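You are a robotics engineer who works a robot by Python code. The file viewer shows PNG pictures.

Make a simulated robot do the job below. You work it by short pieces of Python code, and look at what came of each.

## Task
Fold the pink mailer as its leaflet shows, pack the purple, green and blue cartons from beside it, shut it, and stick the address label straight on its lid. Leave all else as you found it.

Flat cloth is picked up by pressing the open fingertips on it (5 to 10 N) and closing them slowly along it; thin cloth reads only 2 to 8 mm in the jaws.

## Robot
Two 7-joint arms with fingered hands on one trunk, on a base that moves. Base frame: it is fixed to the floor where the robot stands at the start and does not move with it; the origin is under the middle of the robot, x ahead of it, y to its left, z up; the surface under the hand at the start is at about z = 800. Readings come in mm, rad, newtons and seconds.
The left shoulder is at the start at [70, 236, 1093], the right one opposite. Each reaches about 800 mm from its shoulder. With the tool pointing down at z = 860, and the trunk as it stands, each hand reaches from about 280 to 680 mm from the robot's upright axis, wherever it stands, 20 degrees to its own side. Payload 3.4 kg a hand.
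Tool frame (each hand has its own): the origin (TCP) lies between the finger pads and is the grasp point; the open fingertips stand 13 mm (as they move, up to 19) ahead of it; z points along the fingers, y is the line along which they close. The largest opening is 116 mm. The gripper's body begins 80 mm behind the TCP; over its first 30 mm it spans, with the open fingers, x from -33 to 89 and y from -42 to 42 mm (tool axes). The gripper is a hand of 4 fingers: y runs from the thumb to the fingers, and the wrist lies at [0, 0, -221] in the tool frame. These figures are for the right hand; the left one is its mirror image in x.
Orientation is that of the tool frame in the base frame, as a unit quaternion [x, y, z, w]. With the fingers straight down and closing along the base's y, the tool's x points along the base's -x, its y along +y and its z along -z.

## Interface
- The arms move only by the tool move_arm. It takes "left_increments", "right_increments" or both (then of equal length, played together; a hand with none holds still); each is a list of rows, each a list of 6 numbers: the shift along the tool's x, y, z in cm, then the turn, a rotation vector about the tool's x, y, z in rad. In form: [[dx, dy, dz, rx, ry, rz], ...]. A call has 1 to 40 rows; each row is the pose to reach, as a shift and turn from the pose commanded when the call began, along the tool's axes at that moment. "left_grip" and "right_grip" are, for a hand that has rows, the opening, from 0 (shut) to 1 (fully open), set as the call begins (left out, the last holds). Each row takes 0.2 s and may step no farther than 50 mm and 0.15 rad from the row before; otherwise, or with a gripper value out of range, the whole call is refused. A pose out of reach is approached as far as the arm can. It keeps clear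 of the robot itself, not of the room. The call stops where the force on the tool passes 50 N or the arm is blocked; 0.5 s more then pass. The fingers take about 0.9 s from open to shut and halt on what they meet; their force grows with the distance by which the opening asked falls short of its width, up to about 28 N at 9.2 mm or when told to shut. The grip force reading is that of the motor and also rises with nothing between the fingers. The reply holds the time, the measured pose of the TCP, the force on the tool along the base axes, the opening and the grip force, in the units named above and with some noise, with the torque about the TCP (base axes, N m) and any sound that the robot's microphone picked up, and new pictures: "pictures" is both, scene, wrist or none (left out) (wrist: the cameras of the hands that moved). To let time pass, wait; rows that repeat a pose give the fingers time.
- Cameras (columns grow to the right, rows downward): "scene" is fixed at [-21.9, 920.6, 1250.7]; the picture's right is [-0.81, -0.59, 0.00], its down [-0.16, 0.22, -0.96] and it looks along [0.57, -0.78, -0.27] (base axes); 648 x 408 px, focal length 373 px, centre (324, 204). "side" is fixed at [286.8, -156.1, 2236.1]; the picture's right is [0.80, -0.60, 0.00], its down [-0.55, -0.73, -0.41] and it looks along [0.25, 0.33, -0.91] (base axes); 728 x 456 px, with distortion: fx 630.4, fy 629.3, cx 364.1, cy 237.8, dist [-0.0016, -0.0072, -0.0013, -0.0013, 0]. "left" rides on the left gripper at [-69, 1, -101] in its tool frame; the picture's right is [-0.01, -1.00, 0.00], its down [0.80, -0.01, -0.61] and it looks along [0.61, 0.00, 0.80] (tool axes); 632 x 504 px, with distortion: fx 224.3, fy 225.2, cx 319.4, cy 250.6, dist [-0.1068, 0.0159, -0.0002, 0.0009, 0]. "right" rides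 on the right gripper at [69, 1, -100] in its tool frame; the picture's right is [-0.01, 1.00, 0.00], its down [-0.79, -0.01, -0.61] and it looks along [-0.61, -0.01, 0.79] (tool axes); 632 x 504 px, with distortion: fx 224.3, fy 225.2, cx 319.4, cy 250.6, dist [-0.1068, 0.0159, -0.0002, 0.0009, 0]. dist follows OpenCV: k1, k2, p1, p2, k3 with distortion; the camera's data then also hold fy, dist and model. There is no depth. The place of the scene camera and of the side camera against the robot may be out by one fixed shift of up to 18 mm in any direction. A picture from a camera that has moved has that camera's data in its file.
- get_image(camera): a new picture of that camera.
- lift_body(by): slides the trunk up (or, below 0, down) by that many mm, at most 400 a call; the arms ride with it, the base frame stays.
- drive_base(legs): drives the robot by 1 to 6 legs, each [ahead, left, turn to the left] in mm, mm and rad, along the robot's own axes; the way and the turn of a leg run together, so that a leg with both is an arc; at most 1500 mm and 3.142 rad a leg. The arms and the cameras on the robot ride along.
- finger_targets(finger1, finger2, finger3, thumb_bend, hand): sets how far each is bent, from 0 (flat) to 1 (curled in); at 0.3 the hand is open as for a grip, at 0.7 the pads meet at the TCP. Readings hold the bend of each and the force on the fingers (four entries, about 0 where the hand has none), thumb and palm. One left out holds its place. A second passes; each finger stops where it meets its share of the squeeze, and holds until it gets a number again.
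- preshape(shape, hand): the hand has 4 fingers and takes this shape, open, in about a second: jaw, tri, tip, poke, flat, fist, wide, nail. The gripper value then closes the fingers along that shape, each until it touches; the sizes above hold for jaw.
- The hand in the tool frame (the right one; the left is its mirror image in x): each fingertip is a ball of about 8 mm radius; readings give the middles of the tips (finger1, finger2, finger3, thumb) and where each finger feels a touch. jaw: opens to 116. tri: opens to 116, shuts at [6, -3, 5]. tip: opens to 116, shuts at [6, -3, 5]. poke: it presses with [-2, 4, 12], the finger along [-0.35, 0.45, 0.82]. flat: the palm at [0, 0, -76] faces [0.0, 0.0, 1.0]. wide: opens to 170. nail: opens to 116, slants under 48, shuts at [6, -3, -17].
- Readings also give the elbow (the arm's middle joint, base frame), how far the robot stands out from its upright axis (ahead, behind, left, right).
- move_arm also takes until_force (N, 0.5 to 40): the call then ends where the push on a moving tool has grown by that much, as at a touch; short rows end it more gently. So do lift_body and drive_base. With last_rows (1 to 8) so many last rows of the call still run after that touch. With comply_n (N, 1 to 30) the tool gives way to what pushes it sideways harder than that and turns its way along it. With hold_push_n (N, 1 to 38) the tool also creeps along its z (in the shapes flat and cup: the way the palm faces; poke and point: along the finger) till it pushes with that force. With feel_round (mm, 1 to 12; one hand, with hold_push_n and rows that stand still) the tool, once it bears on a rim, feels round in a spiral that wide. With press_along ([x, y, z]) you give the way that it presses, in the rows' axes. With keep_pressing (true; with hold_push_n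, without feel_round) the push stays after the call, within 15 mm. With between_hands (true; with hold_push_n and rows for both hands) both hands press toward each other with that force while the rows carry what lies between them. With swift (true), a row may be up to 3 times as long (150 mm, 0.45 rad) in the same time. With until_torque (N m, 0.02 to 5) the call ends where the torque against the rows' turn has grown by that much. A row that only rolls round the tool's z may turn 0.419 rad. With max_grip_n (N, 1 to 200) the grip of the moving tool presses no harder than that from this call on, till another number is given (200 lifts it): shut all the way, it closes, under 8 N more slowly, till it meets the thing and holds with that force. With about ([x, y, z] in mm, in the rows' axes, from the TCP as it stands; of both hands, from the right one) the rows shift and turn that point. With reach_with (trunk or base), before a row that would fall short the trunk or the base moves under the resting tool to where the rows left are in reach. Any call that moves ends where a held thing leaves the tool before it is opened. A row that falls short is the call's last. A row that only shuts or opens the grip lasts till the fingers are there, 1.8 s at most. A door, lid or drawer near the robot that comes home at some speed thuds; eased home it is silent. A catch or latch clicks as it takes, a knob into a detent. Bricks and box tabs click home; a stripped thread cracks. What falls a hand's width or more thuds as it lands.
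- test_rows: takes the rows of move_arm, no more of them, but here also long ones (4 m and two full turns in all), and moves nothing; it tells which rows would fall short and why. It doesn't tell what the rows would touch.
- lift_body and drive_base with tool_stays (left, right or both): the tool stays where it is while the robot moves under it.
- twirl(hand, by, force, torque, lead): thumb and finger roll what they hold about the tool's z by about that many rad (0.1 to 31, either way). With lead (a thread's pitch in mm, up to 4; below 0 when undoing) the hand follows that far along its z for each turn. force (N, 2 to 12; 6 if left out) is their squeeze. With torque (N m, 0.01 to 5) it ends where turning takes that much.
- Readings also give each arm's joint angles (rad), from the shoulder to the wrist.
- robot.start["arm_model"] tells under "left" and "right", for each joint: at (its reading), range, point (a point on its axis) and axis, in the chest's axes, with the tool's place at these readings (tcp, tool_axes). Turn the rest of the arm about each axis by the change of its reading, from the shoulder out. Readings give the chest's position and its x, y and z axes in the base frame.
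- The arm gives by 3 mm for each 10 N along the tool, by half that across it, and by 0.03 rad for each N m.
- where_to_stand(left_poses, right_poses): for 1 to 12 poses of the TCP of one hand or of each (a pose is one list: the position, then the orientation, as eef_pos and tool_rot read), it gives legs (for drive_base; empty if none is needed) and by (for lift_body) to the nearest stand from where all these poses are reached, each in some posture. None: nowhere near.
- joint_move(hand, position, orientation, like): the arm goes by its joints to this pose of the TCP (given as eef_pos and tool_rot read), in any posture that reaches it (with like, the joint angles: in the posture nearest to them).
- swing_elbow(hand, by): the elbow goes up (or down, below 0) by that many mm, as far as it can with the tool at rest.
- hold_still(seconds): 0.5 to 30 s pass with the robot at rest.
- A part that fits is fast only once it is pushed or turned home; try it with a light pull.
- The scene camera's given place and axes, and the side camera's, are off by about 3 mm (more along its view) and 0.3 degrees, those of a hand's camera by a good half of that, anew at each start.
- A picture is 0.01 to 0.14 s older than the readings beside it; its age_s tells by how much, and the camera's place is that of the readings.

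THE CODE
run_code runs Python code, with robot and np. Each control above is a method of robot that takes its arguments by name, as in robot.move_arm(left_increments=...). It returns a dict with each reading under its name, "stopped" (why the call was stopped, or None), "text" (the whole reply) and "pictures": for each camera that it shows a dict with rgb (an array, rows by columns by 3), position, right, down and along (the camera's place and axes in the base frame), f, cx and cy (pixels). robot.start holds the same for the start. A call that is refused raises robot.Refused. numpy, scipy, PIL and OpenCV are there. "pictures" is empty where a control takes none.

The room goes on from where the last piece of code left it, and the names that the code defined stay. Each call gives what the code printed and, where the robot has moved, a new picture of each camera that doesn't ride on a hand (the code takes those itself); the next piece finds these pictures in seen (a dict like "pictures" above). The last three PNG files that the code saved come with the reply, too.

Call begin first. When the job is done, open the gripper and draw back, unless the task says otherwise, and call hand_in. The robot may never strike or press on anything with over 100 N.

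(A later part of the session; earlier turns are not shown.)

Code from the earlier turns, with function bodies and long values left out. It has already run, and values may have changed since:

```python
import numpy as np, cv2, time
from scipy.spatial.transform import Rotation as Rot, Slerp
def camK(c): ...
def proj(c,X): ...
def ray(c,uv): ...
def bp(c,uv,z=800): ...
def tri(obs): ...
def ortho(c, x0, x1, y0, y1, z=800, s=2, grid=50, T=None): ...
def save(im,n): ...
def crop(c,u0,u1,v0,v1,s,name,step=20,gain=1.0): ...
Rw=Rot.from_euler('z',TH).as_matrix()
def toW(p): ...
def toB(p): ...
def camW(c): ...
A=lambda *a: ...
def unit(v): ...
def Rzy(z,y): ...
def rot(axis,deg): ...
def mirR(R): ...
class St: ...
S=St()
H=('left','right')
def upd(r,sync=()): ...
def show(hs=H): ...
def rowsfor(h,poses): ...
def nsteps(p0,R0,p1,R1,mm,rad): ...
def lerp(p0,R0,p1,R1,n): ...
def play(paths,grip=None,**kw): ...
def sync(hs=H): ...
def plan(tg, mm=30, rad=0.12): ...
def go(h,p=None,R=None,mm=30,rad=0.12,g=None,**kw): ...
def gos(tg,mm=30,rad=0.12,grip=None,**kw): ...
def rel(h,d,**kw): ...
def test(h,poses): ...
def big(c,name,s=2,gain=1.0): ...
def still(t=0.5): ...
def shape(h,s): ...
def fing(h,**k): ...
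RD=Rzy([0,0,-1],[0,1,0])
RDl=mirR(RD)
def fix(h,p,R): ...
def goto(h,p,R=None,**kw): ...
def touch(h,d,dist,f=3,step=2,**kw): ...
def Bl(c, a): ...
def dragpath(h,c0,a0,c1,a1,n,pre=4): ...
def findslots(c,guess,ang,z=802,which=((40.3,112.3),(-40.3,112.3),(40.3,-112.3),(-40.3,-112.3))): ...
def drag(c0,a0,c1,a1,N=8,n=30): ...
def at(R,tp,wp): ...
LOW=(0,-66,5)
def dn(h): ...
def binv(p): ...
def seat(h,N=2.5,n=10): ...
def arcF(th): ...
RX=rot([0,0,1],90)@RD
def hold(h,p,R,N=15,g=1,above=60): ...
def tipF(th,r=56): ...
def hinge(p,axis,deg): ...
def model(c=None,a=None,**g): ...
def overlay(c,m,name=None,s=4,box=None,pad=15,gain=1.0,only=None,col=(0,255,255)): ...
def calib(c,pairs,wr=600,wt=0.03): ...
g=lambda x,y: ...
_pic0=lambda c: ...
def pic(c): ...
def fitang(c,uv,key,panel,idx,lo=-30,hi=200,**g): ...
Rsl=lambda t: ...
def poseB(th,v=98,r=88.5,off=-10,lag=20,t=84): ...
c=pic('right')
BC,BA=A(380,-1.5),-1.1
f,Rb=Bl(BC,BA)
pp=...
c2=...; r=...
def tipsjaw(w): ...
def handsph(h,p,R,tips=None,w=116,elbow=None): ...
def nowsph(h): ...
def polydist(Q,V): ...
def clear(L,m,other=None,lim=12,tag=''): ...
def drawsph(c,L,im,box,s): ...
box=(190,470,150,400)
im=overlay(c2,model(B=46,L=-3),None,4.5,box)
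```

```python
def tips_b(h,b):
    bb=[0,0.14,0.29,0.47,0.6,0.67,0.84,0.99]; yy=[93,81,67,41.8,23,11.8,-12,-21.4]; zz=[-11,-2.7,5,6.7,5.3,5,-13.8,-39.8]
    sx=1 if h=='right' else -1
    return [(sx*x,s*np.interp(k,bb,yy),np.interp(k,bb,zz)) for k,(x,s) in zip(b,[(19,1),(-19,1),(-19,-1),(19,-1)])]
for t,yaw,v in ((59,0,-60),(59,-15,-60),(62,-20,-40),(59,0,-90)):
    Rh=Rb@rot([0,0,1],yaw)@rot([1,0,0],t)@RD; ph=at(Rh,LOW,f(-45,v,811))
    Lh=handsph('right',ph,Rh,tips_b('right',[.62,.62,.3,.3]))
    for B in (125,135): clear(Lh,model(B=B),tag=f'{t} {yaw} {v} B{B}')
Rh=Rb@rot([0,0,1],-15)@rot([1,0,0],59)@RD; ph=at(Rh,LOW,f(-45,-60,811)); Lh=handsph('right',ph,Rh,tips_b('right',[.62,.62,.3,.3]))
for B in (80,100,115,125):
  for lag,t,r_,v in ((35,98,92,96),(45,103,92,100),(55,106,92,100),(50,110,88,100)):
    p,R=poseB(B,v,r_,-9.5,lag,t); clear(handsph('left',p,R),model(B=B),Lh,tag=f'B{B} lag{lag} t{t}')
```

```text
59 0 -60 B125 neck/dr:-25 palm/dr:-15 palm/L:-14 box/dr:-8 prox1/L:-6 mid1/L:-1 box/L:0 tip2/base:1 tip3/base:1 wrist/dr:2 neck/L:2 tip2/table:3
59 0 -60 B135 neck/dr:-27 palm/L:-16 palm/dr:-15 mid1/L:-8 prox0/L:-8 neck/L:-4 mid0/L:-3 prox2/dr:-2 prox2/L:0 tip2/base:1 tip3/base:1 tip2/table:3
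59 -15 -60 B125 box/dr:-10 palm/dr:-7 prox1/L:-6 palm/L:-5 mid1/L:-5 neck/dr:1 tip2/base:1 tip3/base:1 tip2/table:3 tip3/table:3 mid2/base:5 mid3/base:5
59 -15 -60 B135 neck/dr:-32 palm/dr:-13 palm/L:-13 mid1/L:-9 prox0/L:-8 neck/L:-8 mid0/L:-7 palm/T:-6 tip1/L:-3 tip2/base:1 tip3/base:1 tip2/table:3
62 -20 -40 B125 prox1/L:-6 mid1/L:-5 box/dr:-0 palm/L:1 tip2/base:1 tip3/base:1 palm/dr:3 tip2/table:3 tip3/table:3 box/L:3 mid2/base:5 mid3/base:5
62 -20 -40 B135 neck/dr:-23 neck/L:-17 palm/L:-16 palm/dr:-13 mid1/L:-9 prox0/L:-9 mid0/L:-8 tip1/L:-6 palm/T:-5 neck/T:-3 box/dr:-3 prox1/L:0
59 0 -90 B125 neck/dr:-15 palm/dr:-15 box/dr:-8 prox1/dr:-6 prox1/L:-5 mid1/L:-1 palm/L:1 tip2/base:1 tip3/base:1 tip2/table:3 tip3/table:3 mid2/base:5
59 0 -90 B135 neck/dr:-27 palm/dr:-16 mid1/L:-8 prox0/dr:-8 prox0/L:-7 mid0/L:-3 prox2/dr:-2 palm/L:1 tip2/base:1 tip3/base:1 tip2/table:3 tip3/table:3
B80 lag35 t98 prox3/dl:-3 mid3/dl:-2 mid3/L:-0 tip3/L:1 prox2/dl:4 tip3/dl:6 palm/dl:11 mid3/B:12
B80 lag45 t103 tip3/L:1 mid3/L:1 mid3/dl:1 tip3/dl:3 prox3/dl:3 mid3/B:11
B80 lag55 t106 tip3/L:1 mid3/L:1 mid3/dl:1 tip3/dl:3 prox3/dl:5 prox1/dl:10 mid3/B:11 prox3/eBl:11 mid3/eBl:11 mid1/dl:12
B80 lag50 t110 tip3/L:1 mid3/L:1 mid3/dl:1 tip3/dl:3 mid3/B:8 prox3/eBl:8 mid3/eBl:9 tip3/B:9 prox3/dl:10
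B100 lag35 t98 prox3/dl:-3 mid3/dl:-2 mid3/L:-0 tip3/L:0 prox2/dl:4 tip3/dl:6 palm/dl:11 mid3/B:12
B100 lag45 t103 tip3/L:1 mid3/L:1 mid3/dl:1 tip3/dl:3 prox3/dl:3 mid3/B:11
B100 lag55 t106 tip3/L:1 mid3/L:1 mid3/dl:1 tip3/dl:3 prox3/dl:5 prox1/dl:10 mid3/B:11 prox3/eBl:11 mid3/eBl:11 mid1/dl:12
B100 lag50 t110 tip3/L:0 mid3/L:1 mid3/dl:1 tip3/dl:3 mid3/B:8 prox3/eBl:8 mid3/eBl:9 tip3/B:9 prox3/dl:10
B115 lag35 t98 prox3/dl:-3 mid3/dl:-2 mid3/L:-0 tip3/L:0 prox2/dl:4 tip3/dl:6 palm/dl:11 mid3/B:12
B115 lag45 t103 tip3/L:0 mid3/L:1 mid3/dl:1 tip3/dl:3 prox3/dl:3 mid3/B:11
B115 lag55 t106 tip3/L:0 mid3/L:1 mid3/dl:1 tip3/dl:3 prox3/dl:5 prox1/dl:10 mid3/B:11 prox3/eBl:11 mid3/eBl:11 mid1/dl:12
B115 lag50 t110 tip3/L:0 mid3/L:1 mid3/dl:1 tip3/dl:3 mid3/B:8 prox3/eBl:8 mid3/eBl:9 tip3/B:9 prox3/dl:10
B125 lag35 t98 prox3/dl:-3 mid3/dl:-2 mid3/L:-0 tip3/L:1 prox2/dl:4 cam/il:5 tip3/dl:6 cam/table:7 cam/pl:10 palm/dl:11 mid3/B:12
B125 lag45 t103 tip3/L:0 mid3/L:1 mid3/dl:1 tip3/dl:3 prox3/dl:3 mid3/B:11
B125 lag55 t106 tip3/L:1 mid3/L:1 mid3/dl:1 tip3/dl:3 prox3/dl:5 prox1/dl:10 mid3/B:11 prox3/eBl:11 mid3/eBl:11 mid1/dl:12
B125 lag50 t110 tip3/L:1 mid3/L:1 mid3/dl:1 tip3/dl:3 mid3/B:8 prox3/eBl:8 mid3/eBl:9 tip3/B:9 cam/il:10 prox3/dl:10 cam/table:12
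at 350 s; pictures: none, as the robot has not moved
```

```python
sync('right'); rel('right',[0,0,25]); sync('right')
hold('right',f(-40,-20,818),Rb@RD,N=22,above=20)
def pB(a,r_=92): return poseB(a,99,r_,-9.5,48,103)
pp=[poseB(48,98,92,-9.5,42,100)]+[pB(a) for a in (60,75,90,100)]
for p,B in zip(pp,(48,60,75,90,100)): clear(handsph('left',*p),model(B=B),nowsph('right'),lim=6,tag=str(B))
clear(nowsph('right'),model(B=102),lim=30)
r=test('left',pp+[pB(a) for a in (112,125)])
if 'every row' in r['text']:
    for p in pp:
        gos({'left':[p]},mm=5,rad=0.06); r=still(0.5); print(S.F['left'],r['left_finger forces'],r.get('left_touch'),S.F['right'])
    c1=pic('scene')
    gos({'left':[pB(80),pB(60)]},mm=6,rad=0.06); r=still(1); print(r['left_finger forces'])
    c2=pic('scene')
    save(np.hstack([overlay(c1,model(B=100),None,3.5,(250,450,130,380)),overlay(c2,model(B=70),None,3.5,(250,450,130,380))]),'a.png')
```

```text
right p [338.7 -20.  813.3] err [0. 0. 0.] z [ 0.  0. -1.] y [0.01 1.   0.  ] F [-0.2 -1.5 20.3] w 114.2 ff [6.0, 4.9, 7.1, 0.0, 3.1, 0.1]
    q [ 1.3   0.6  -1.59  2.29  1.29 -1.59  0.13] elb [ 345. -325. 1035.] bend [0.29, 0.3, 0.29, 0.31] t 356.0
48 mid3/dl:-1 prox3/dl:-0 mid3/L:0 tip3/L:1 tip3/dl:4
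60 mid3/dl:0 mid3/L:0 tip3/L:1 prox3/dl:3 tip3/dl:3
75 mid3/dl:0 mid3/L:0 tip3/L:1 prox3/dl:3 tip3/dl:3
90 mid3/dl:0 mid3/L:0 tip3/L:1 prox3/dl:3 tip3/dl:3
100 mid3/dl:0 mid3/L:0 tip3/L:1 prox3/dl:3 tip3/dl:3
 tip2/base:-1 tip1/base:-1 tip0/base:-1 tip3/base:-1 tip2/table:1 tip1/table:1 tip0/table:1 tip3/table:1 mid2/base:4 mid1/base:4 mid0/base:5 mid3/base:5
every row is in reach
left fingertips at the last pose, as now bent (base frame): [[217.0, 332.0, 911.0], [226.0, 334.0, 948.0], [355.0, 332.0, 919.0], [346.0, 331.0, 882.0]]
[ 0.26  0.25 -1.2 ] [0.1, 0.0, 0.0, 0.1, 0.5, 0.1] [None, None, None, [-24.1, -51.2, -25.0]] [ 0.09 -1.77 21.1 ]
[ 0.92  0.4  -0.5 ] [0.1, 0.1, 0.0, 0.1, 0.7, 0.1] [None, None, None, [-25.5, -60.5, 2.5]] [-0.09 -2.96 21.1 ]
[ 1.98  0.96 -0.8 ] [0.1, 0.0, 0.0, 0.0, 2.1, 0.1] [None, None, None, [-25.4, -55.1, -13.7]] [-0.96 -1.42 20.8 ]
[ 1.66 -0.81 -0.2 ] [0.0, 0.0, 0.0, 0.1, 2.0, 0.1] [None, None, None, [-25.0, -55.9, -11.6]] [-0.49 -1.63 22.6 ]
[ 2.53  1.55 -0.8 ] [0.0, 0.1, 0.0, 0.0, 1.7, 0.0] [None, None, None, [-25.1, -55.8, -13.0]] [-0.13 -1.41 22.6 ]
[0.1, 0.1, 0.1, 0.0, 0.0, 0.0]
at 373 s; pictures: scene, side, a.png
```

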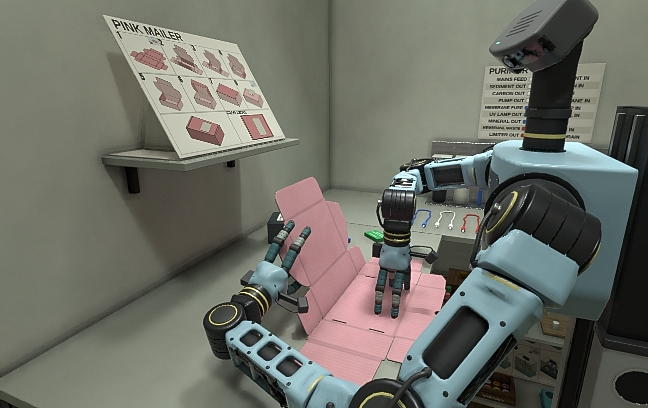

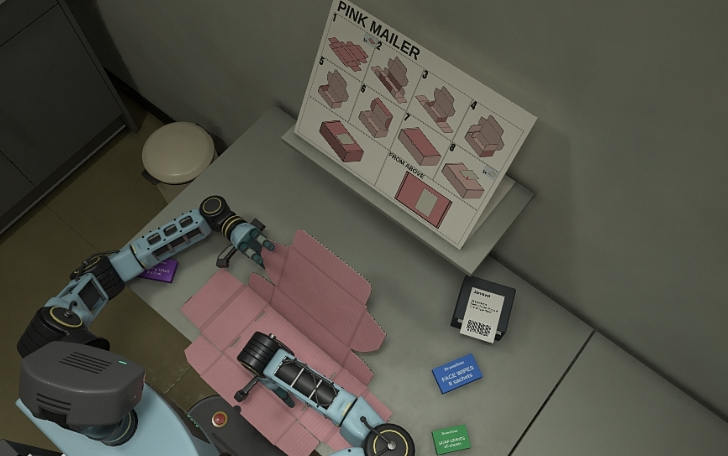

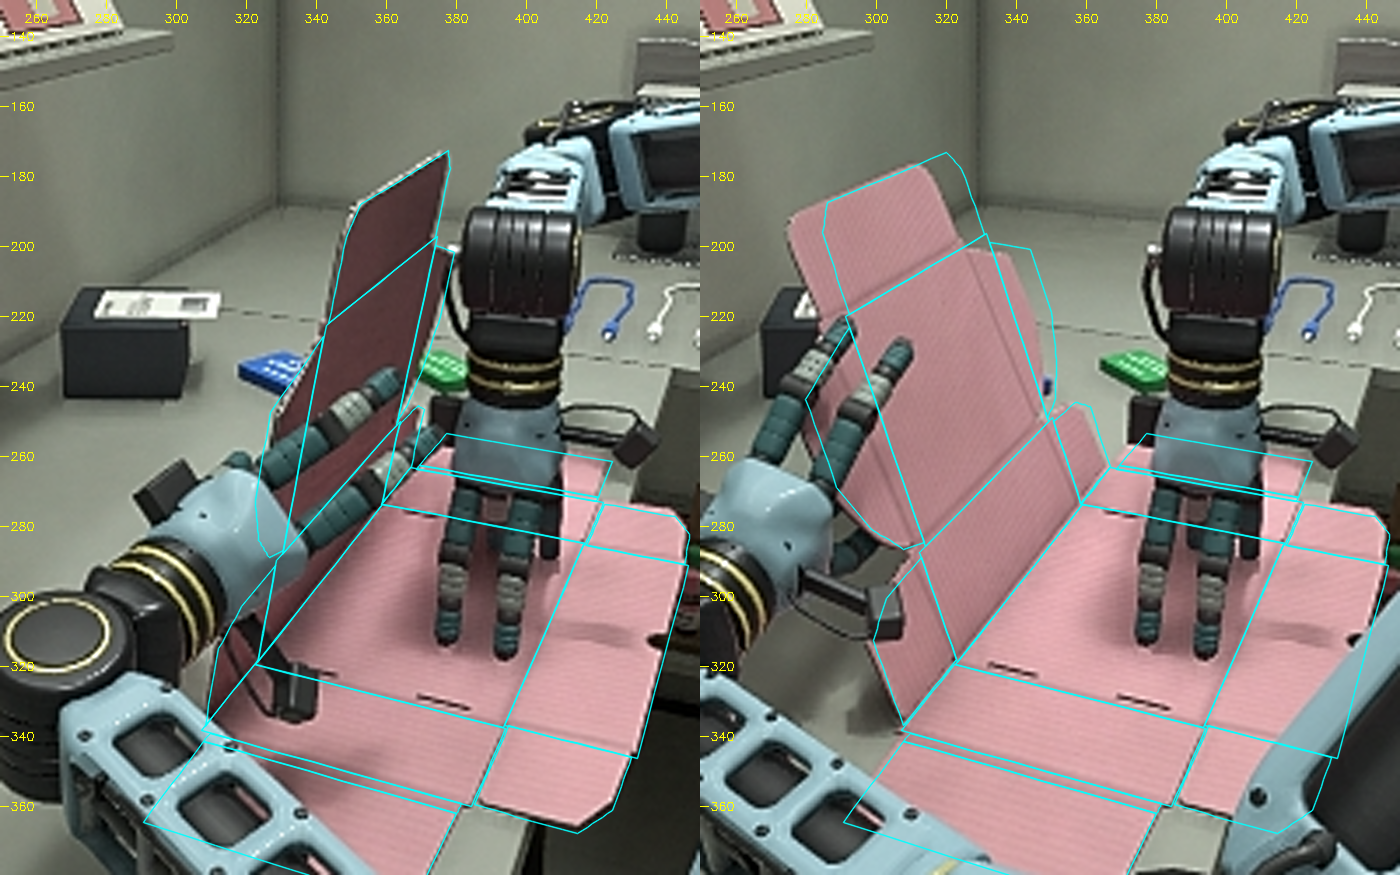

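```python
sync('right'); rel('right',[0,0,40]); sync('right')
gos({'right':[(f(-20,-150,880),Rb@rot([0,0,1],30)@RD),(f(-5,-240,860),Rb@RX)]},grip={'right':0.8}); sync('right')
hold('right',f(-5,-240,819),Rb@RX,N=30,g=0.8,above=20)
clear(nowsph('right'),model(B=128),lim=30)
for a in (75,90,102,113,124):
    gos({'left':[pB(a)]},mm=5,rad=0.06); r=still(0.5); print(a,S.F['left'],r['left_finger forces'],S.F['right'])
    if a==102: overlay(pic('side'),model(B=102),'b.png',3,gain=1.4)
c1=pic('scene')
gos({'left':[pB(100),pB(78)]},mm=6,rad=0.06); r=still(1); print(r['left_finger forces'])
c2=pic('scene')
save(np.hstack([overlay(c1,model(B=124),None,3.5,(260,460,130,380)),overlay(c2,model(B=88),None,3.5,(260,460,130,380))]),'a.png')
```

```text
right p [ 369.9 -238.8  815.1] err [0. 0. 0.] z [ 0. -0. -1.] y [-1.    0.02 -0.  ] F [-0.2 -2.5 29.3] w 91.8 ff [6.3, 9.6, 7.1, 0.0, 6.5, 0.0]
    q [ 1.2   1.46 -1.44  2.38  1.36 -1.44 -2.19] elb [ 172. -465. 1082.] bend [0.38, 0.38, 0.38, 0.38] t 381.5
 tip3/ir:-0 tip0/ir:0 tip2/ir:1 tip1/ir:1 tip3/table:2 tip0/table:2 tip2/table:3 tip1/table:3 mid3/ir:6 mid0/ir:6 mid2/ir:7 mid1/ir:7
75 [ 0.61 -0.04 -0.5 ] [0.0, 0.0, 0.0, 0.0, 0.4, 0.0] [-0.23 -3.54 29.3 ]
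90 [ 2.7  -0.34 -0.1 ] [0.0, 0.0, 0.0, 0.0, 1.4, 0.1] [-1.42 -3.77 30.6 ]
102 [ 0.88 -0.21 -0.6 ] [0.0, 0.0, 0.0, 0.0, 1.4, 0.0] [ 0.78 -2.76 30.5 ]
113 [ 2.8  1.8 -0.3] [0.0, 0.1, 0.1, 0.0, 1.8, 0.1] [ 0.32 -3.37 30.9 ]
124 [ 1.56 -0.79  1.9 ] [0.0, 0.1, 0.0, 0.1, 2.0, 0.0] [ 1.18 -4.09 29.6 ]
[0.1, 0.4, 0.0, 0.0, 0.1, 0.1]
at 400 s; pictures: scene, side, b.png, a.png
```

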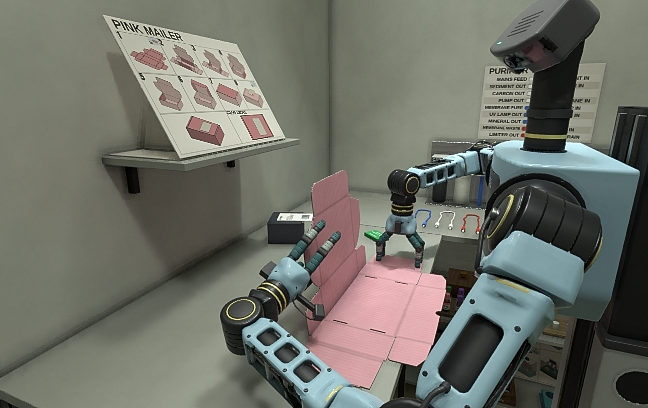

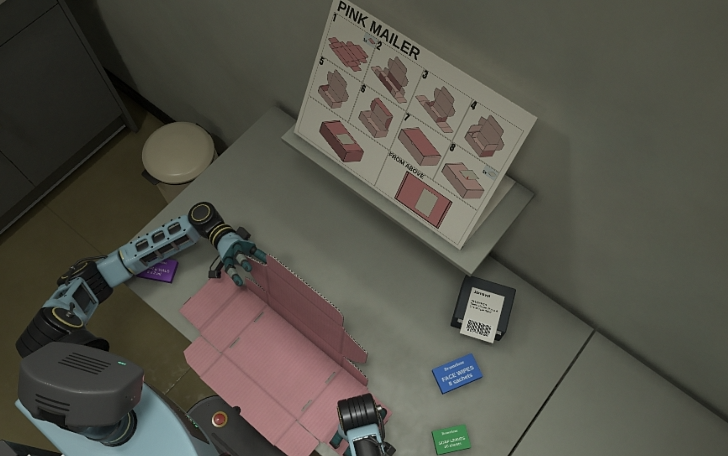

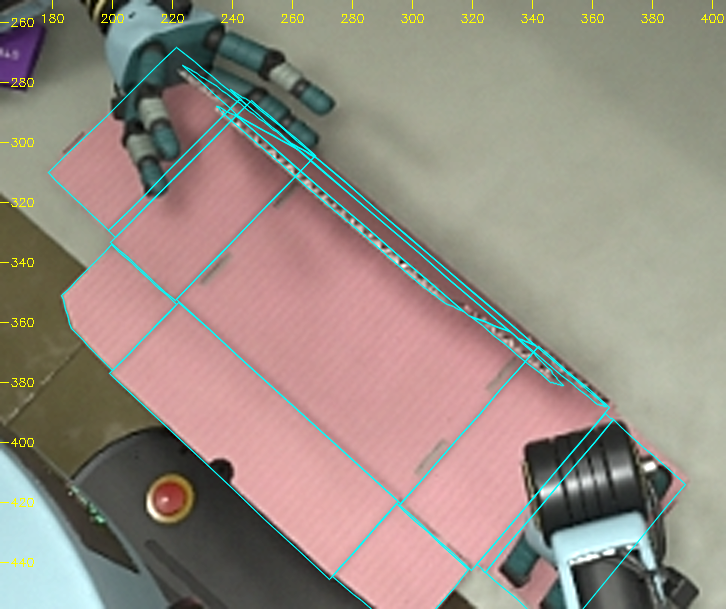

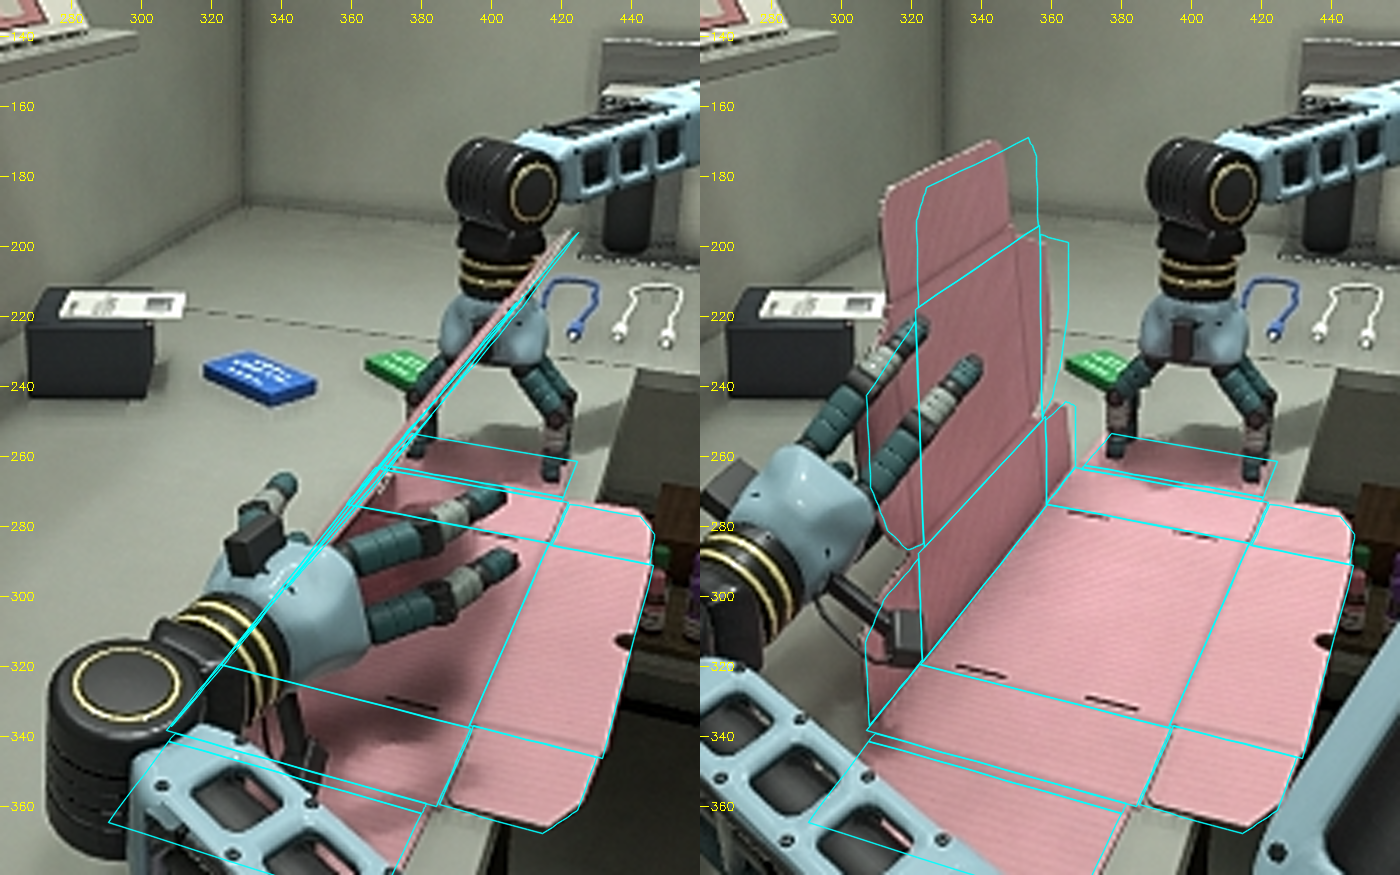

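```python
gos({'left':[poseB(90,99,92,-25,35,100)]},mm=6,rad=0.06); r=still(1); print(r['left_finger forces'])
c2=pic('scene'); c3=pic('side')
overlay(c2,model(B=88),'a.png',5,(270,460,150,380)); overlay(c3,model(B=88),'b.png',4,gain=1.4)
```

```text
[0.1, 0.0, 0.0, 0.0, 0.0, 0.0]
at 403 s; pictures: scene, side, a.png, b.png
```

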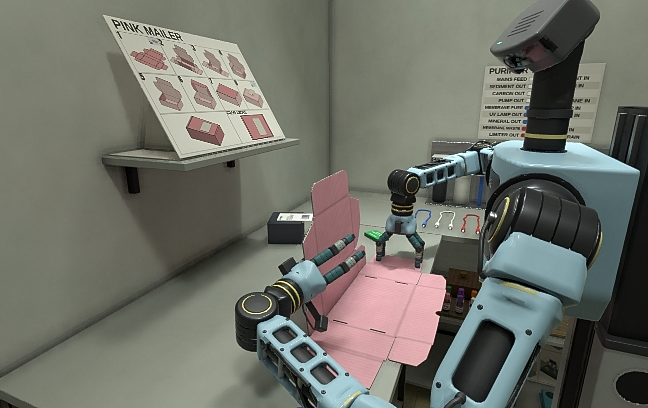

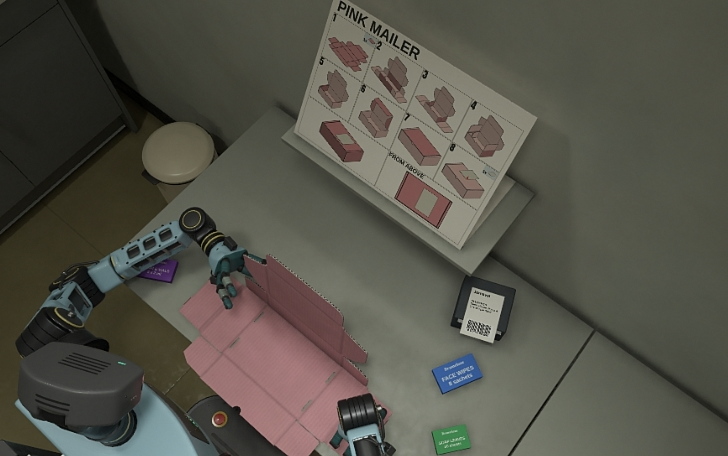

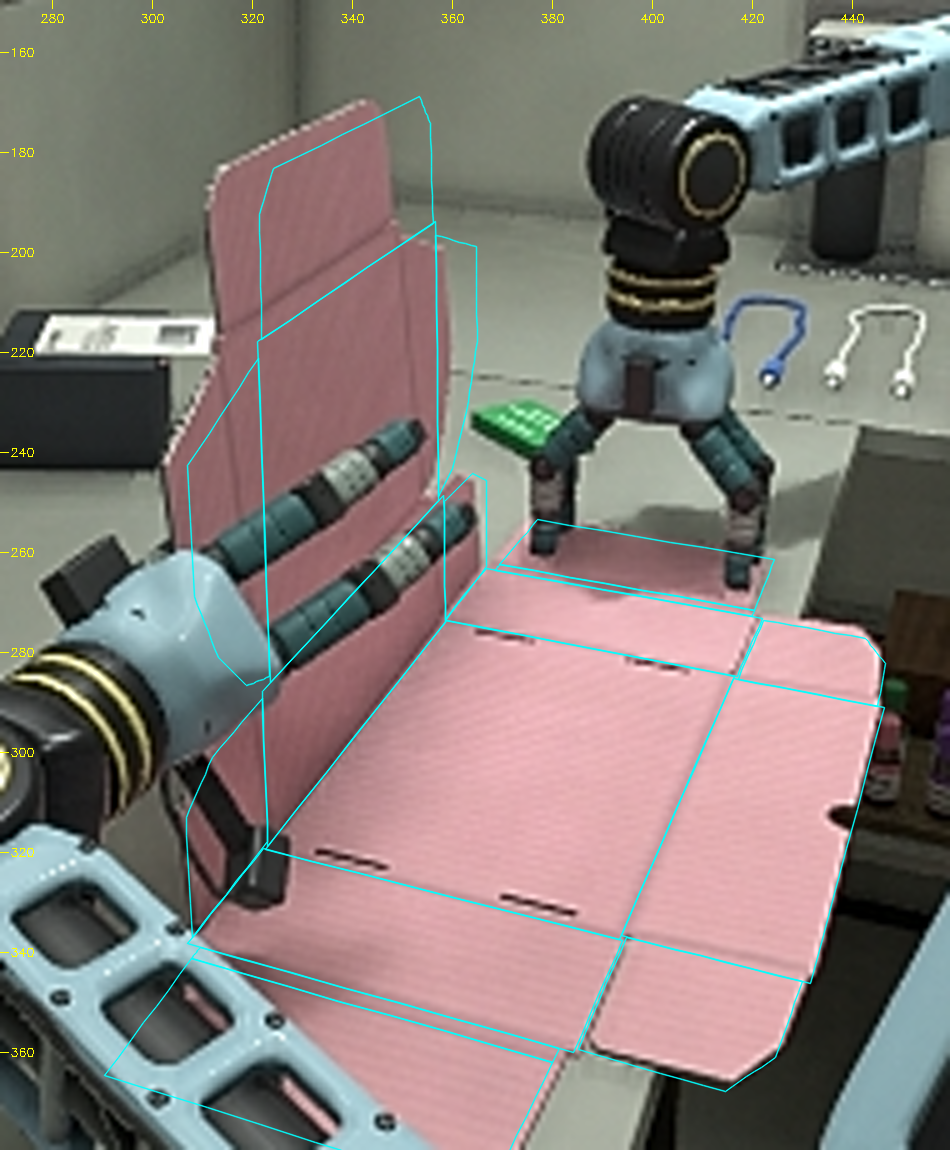

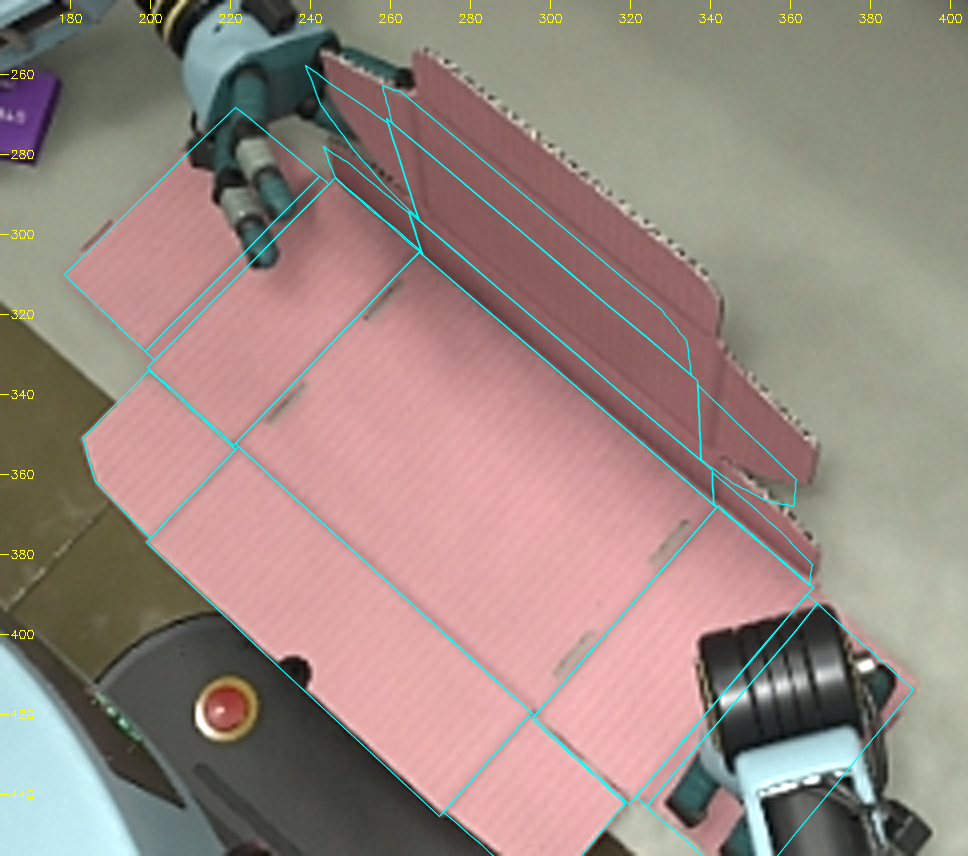

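```python
pp=[poseB(100,99,92,-9.5,45,103),poseB(116,99,92,-9.5,50,103),poseB(132,99,92,-9.5,55,103)]
clear(handsph('left',*pp[-1]),model(B=132),nowsph('right'),lim=15)
r=test('left',pp)
if 'every row' in r['text']:
    gos({'left':pp},mm=5,rad=0.06); r=still(1.5); print(S.F['left'],r['left_finger forces'])
    c1=pic('scene')
    gos({'left':[poseB(112,99,92,-12,45,103),poseB(94,99,92,-22,35,100)]},mm=5,rad=0.05); r=still(1); print(r['left_finger forces'])
    c2=pic('scene')
    save(np.hstack([overlay(c1,model(B=132),None,3.5,(260,460,130,380)),overlay(c2,model(B=92),None,3.5,(260,460,130,380))]),'a.png')
```

```text
mid3/dl:0 mid3/L:0 tip3/L:1 prox3/dl:2 tip3/dl:3 prox1/dl:8 cam/il:9 cam/table:11 mid3/B:11 prox3/eBl:12 tip3/B:12 mid3/eBl:12
every row is in reach
left fingertips at the last pose, as now bent (base frame): [[208.0, 330.0, 905.0], [217.0, 332.0, 942.0], [345.0, 330.0, 913.0], [337.0, 329.0, 876.0]]
[1.45 0.06 0.3 ] [0.0, 0.0, 0.0, 0.0, 1.5, 0.0]
[0.0, 0.1, 0.1, 0.0, 0.0, 0.1]
at 415 s; pictures: scene, side, a.png
```

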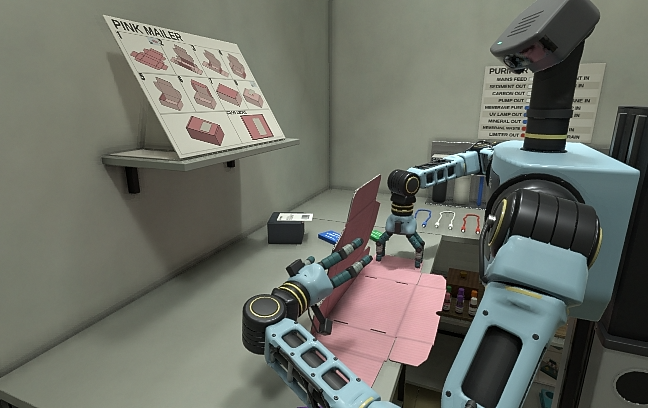

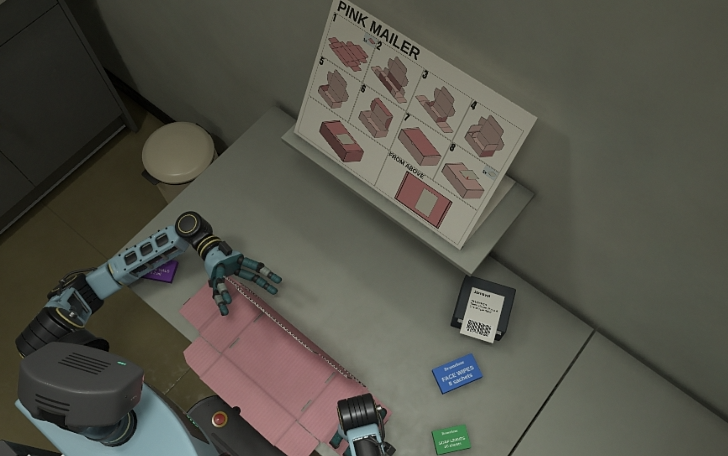

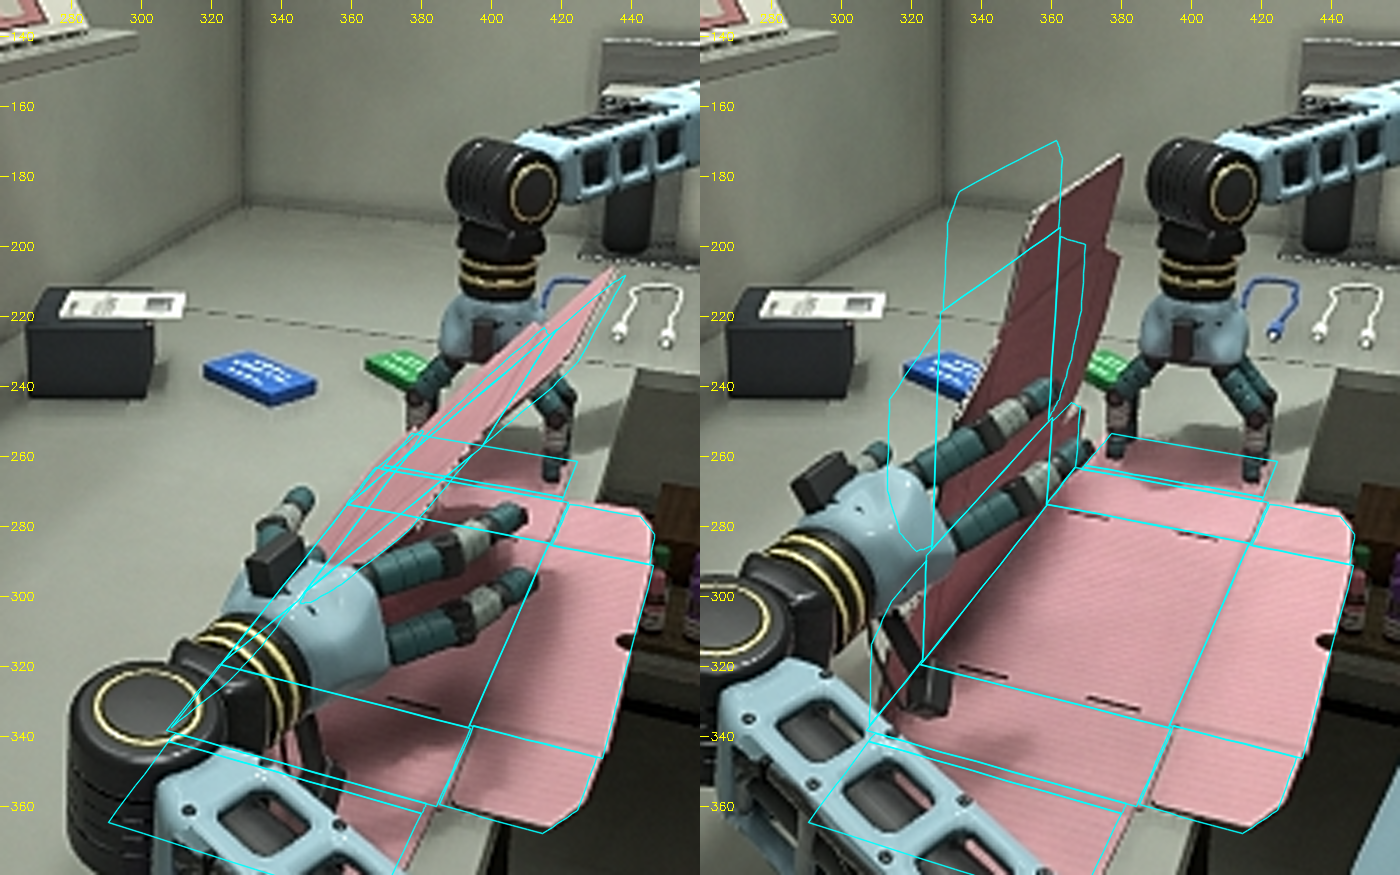

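```python
gos({'left':[pB(92),pB(82)]},mm=4,rad=0.04); r=still(1); print(r['left_finger forces'])
c1=pic('scene')
gos({'left':[poseB(92,99,92,-24,35,100)]},mm=5,rad=0.05); r=still(2); print(r['left_finger forces'])
c2=pic('scene')
save(np.hstack([overlay(c1,model(B=88),None,3.5,(260,460,130,380)),overlay(c2,model(B=90),None,3.5,(260,460,130,380))]),'a.png')
```

```text
[0.0, 0.2, 0.0, 0.1, 0.0, 0.0]
[0.0, 0.1, 0.1, 0.1, 0.0, 0.0]
at 423 s; pictures: scene, side, a.png
```

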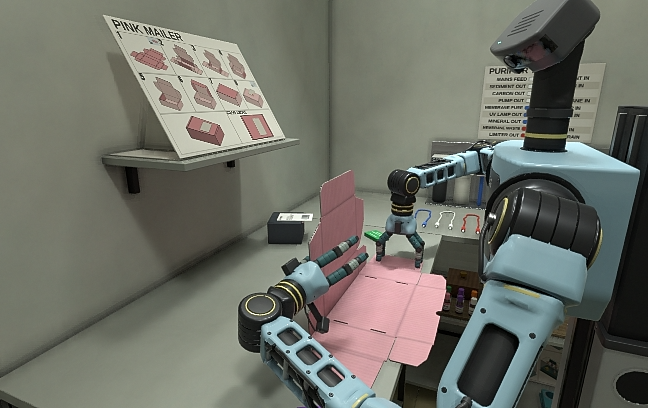

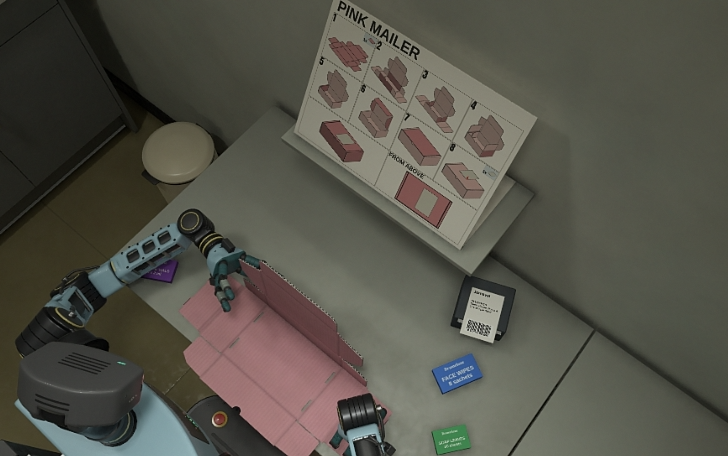

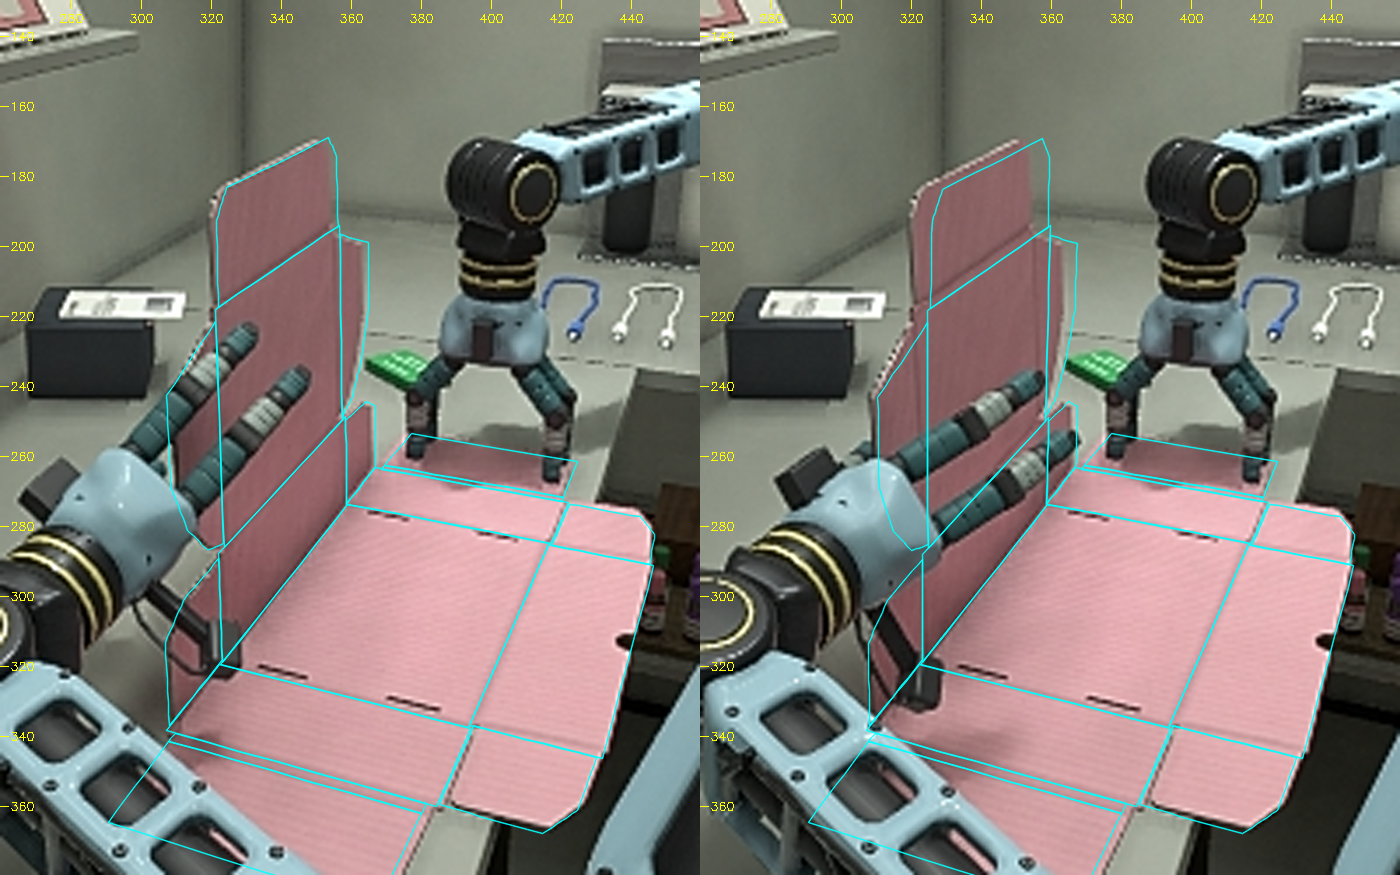

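```python
rel('left',[0,130,10],mm=15); sync()
rel('right',[0,0,60],mm=15)
go('left',[400,300,960],rot([0,1,0],-20)@Rsl(55)); go('left',[380,290,960],RDl); sync()
go('right',[370,-260,960],RX); sync()
upd(robot.lift_body(by=100),sync=H)
upd(robot.drive_base(legs=[[-145,-40,0]]),sync=H); print(toW(S.r['chest position']))
goto('left',[340,40,1000],RDl); C1=pic('left'); BC,BA=findslots(C1,BC,BA); f,Rb=Bl(BC,BA)
big(C1,'a.png'); overlay(pic('scene'),model(B=87.5),'b.png',4,(270,470,150,400)); show()
```

```text
OFF right [ -2.6  -0.6 -10.5]
[ -96.36   -0.83 1199.2 ]
  !! left hand out of reach, approached as far as the arm can: row 7 (row 7: joint 1, 2 at its end (1 is at the shoulder); short by 26.0 mm and 0.0 rad)
  OFF left [-26.5  46.9  12.6]
  !! left hand out of reach, approached as far as the arm can: row 1 (row 1: joint 1, 2 at its end (1 is at the shoulder); short by 7.0 mm and 0.0 rad)
  OFF left [-26.5  46.8  11.4]
blank [375.7   -1.04] -2.89 n 4 res [[1.2, 0.2], [0.5, -3.1], [-11.7, 4.6], [10.0, -1.7]]
left p [ 313.5   86.8 1011.4] err [-26.5  46.8  11.4] z [-0. -0. -1.] y [ 0. -1.  0.] F [-0.8 -0.3  0.2] w 116.0 ff [0.1, 0.0, 0.0, 0.1, 0.0, 0.0]
    q [-1.14  2.56  1.23  1.94  1.87 -1.35 -0.31] elb [ 195.  365. 1292.] bend [0.3, 0.3, 0.3, 0.28] t 441.2
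right p [ 230.5 -301.  1062.1] err [-0.5 -0.7  0.4] z [ 0.  0. -1.] y [-1.  0. -0.] F [0.1 0.7 0. ] w 93.2 ff [0.0, 0.1, 0.0, 0.0, 0.0, 0.0]
    q [ 1.47  1.5  -1.14  2.34  1.8  -1.81 -2.27] elb [  18. -508. 1208.] bend [0.38, 0.38, 0.38, 0.38] t 441.2
at 441 s; pictures: scene, side, a.png, b.png
```

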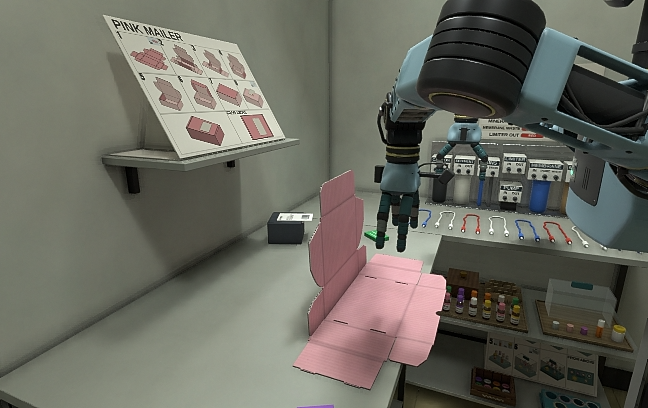

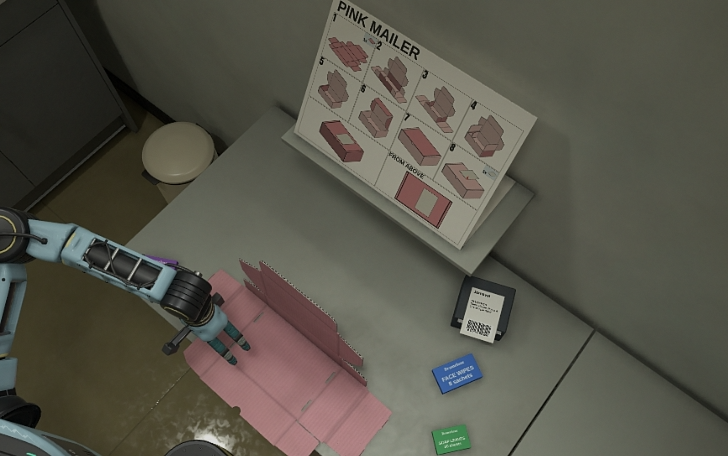

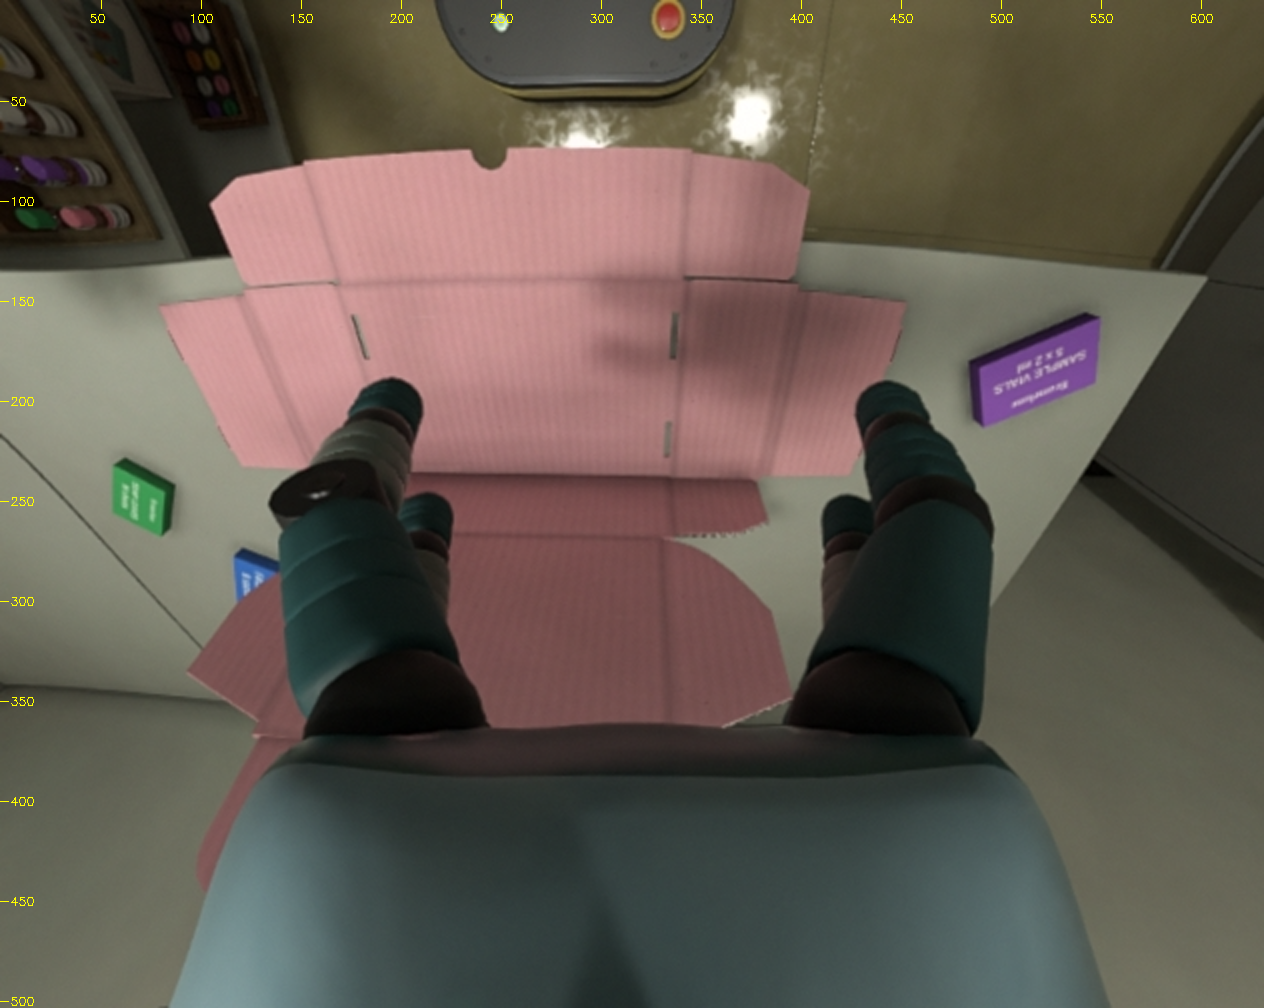

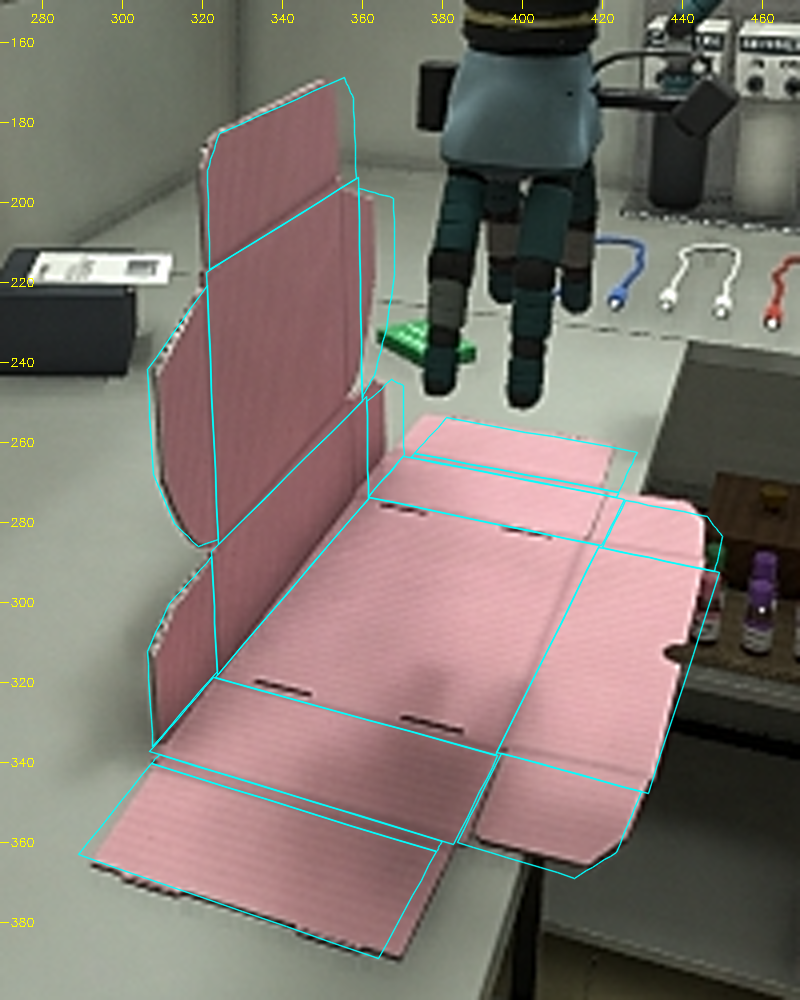

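```python
BC,BA=findslots(C1,(380,-1.5),-1.1,which=((40.3,112.3),(-40.3,112.3),(-40.3,-112.3))); f,Rb=Bl(BC,BA)
def jm(h,p,R,like):
    r=robot.joint_move(hand=h,position=list(map(float,toB(p))),orientation=list(map(float,Rot.from_matrix(Rw@R).as_quat())),like=list(like))
    upd(r,sync=(h,)); show(h); return r
sync(); go('left',[250,340,1030],RDl); sync(); show('left')
jm('left',A(260,340,1030),RDl,[1.19,1.09,-1.2,2.0,1.43,-1.66,-0.7])
```

```text
blank [381.02  -2.27] -0.61 n 3 res [[0.3, -0.4], [-0.4, -0.4], [0.1, 0.8]]
left p [ 250.1  341.4 1031.2] err [0. 0. 0.] z [ 0.   -0.01 -1.  ] y [-0.   -1.    0.01] F [-0.  -0.6 -0.5] w 116.0 ff [0.1, 0.0, 0.1, 0.0, 0.0, 0.1]
    q [-0.62  1.58  0.8   2.24  1.7  -1.7  -0.89] elb [  -1.  508. 1206.] bend [0.3, 0.3, 0.3, 0.28] t 443.5
left p [ 260.7  340.2 1029. ] err [0. 0. 0.] z [-0. -0. -1.] y [ 0. -1.  0.] F [-0.9 -0.3  0.6] w 116.0 ff [0.0, 0.0, 0.0, 0.0, 0.0, 0.0]
    q [-1.18  1.61  1.38  2.21  1.7  -1.72 -0.88] elb [   8.  506. 1202.] bend [0.3, 0.3, 0.3, 0.28] t 446.8
at 447 s; pictures: scene, side
```

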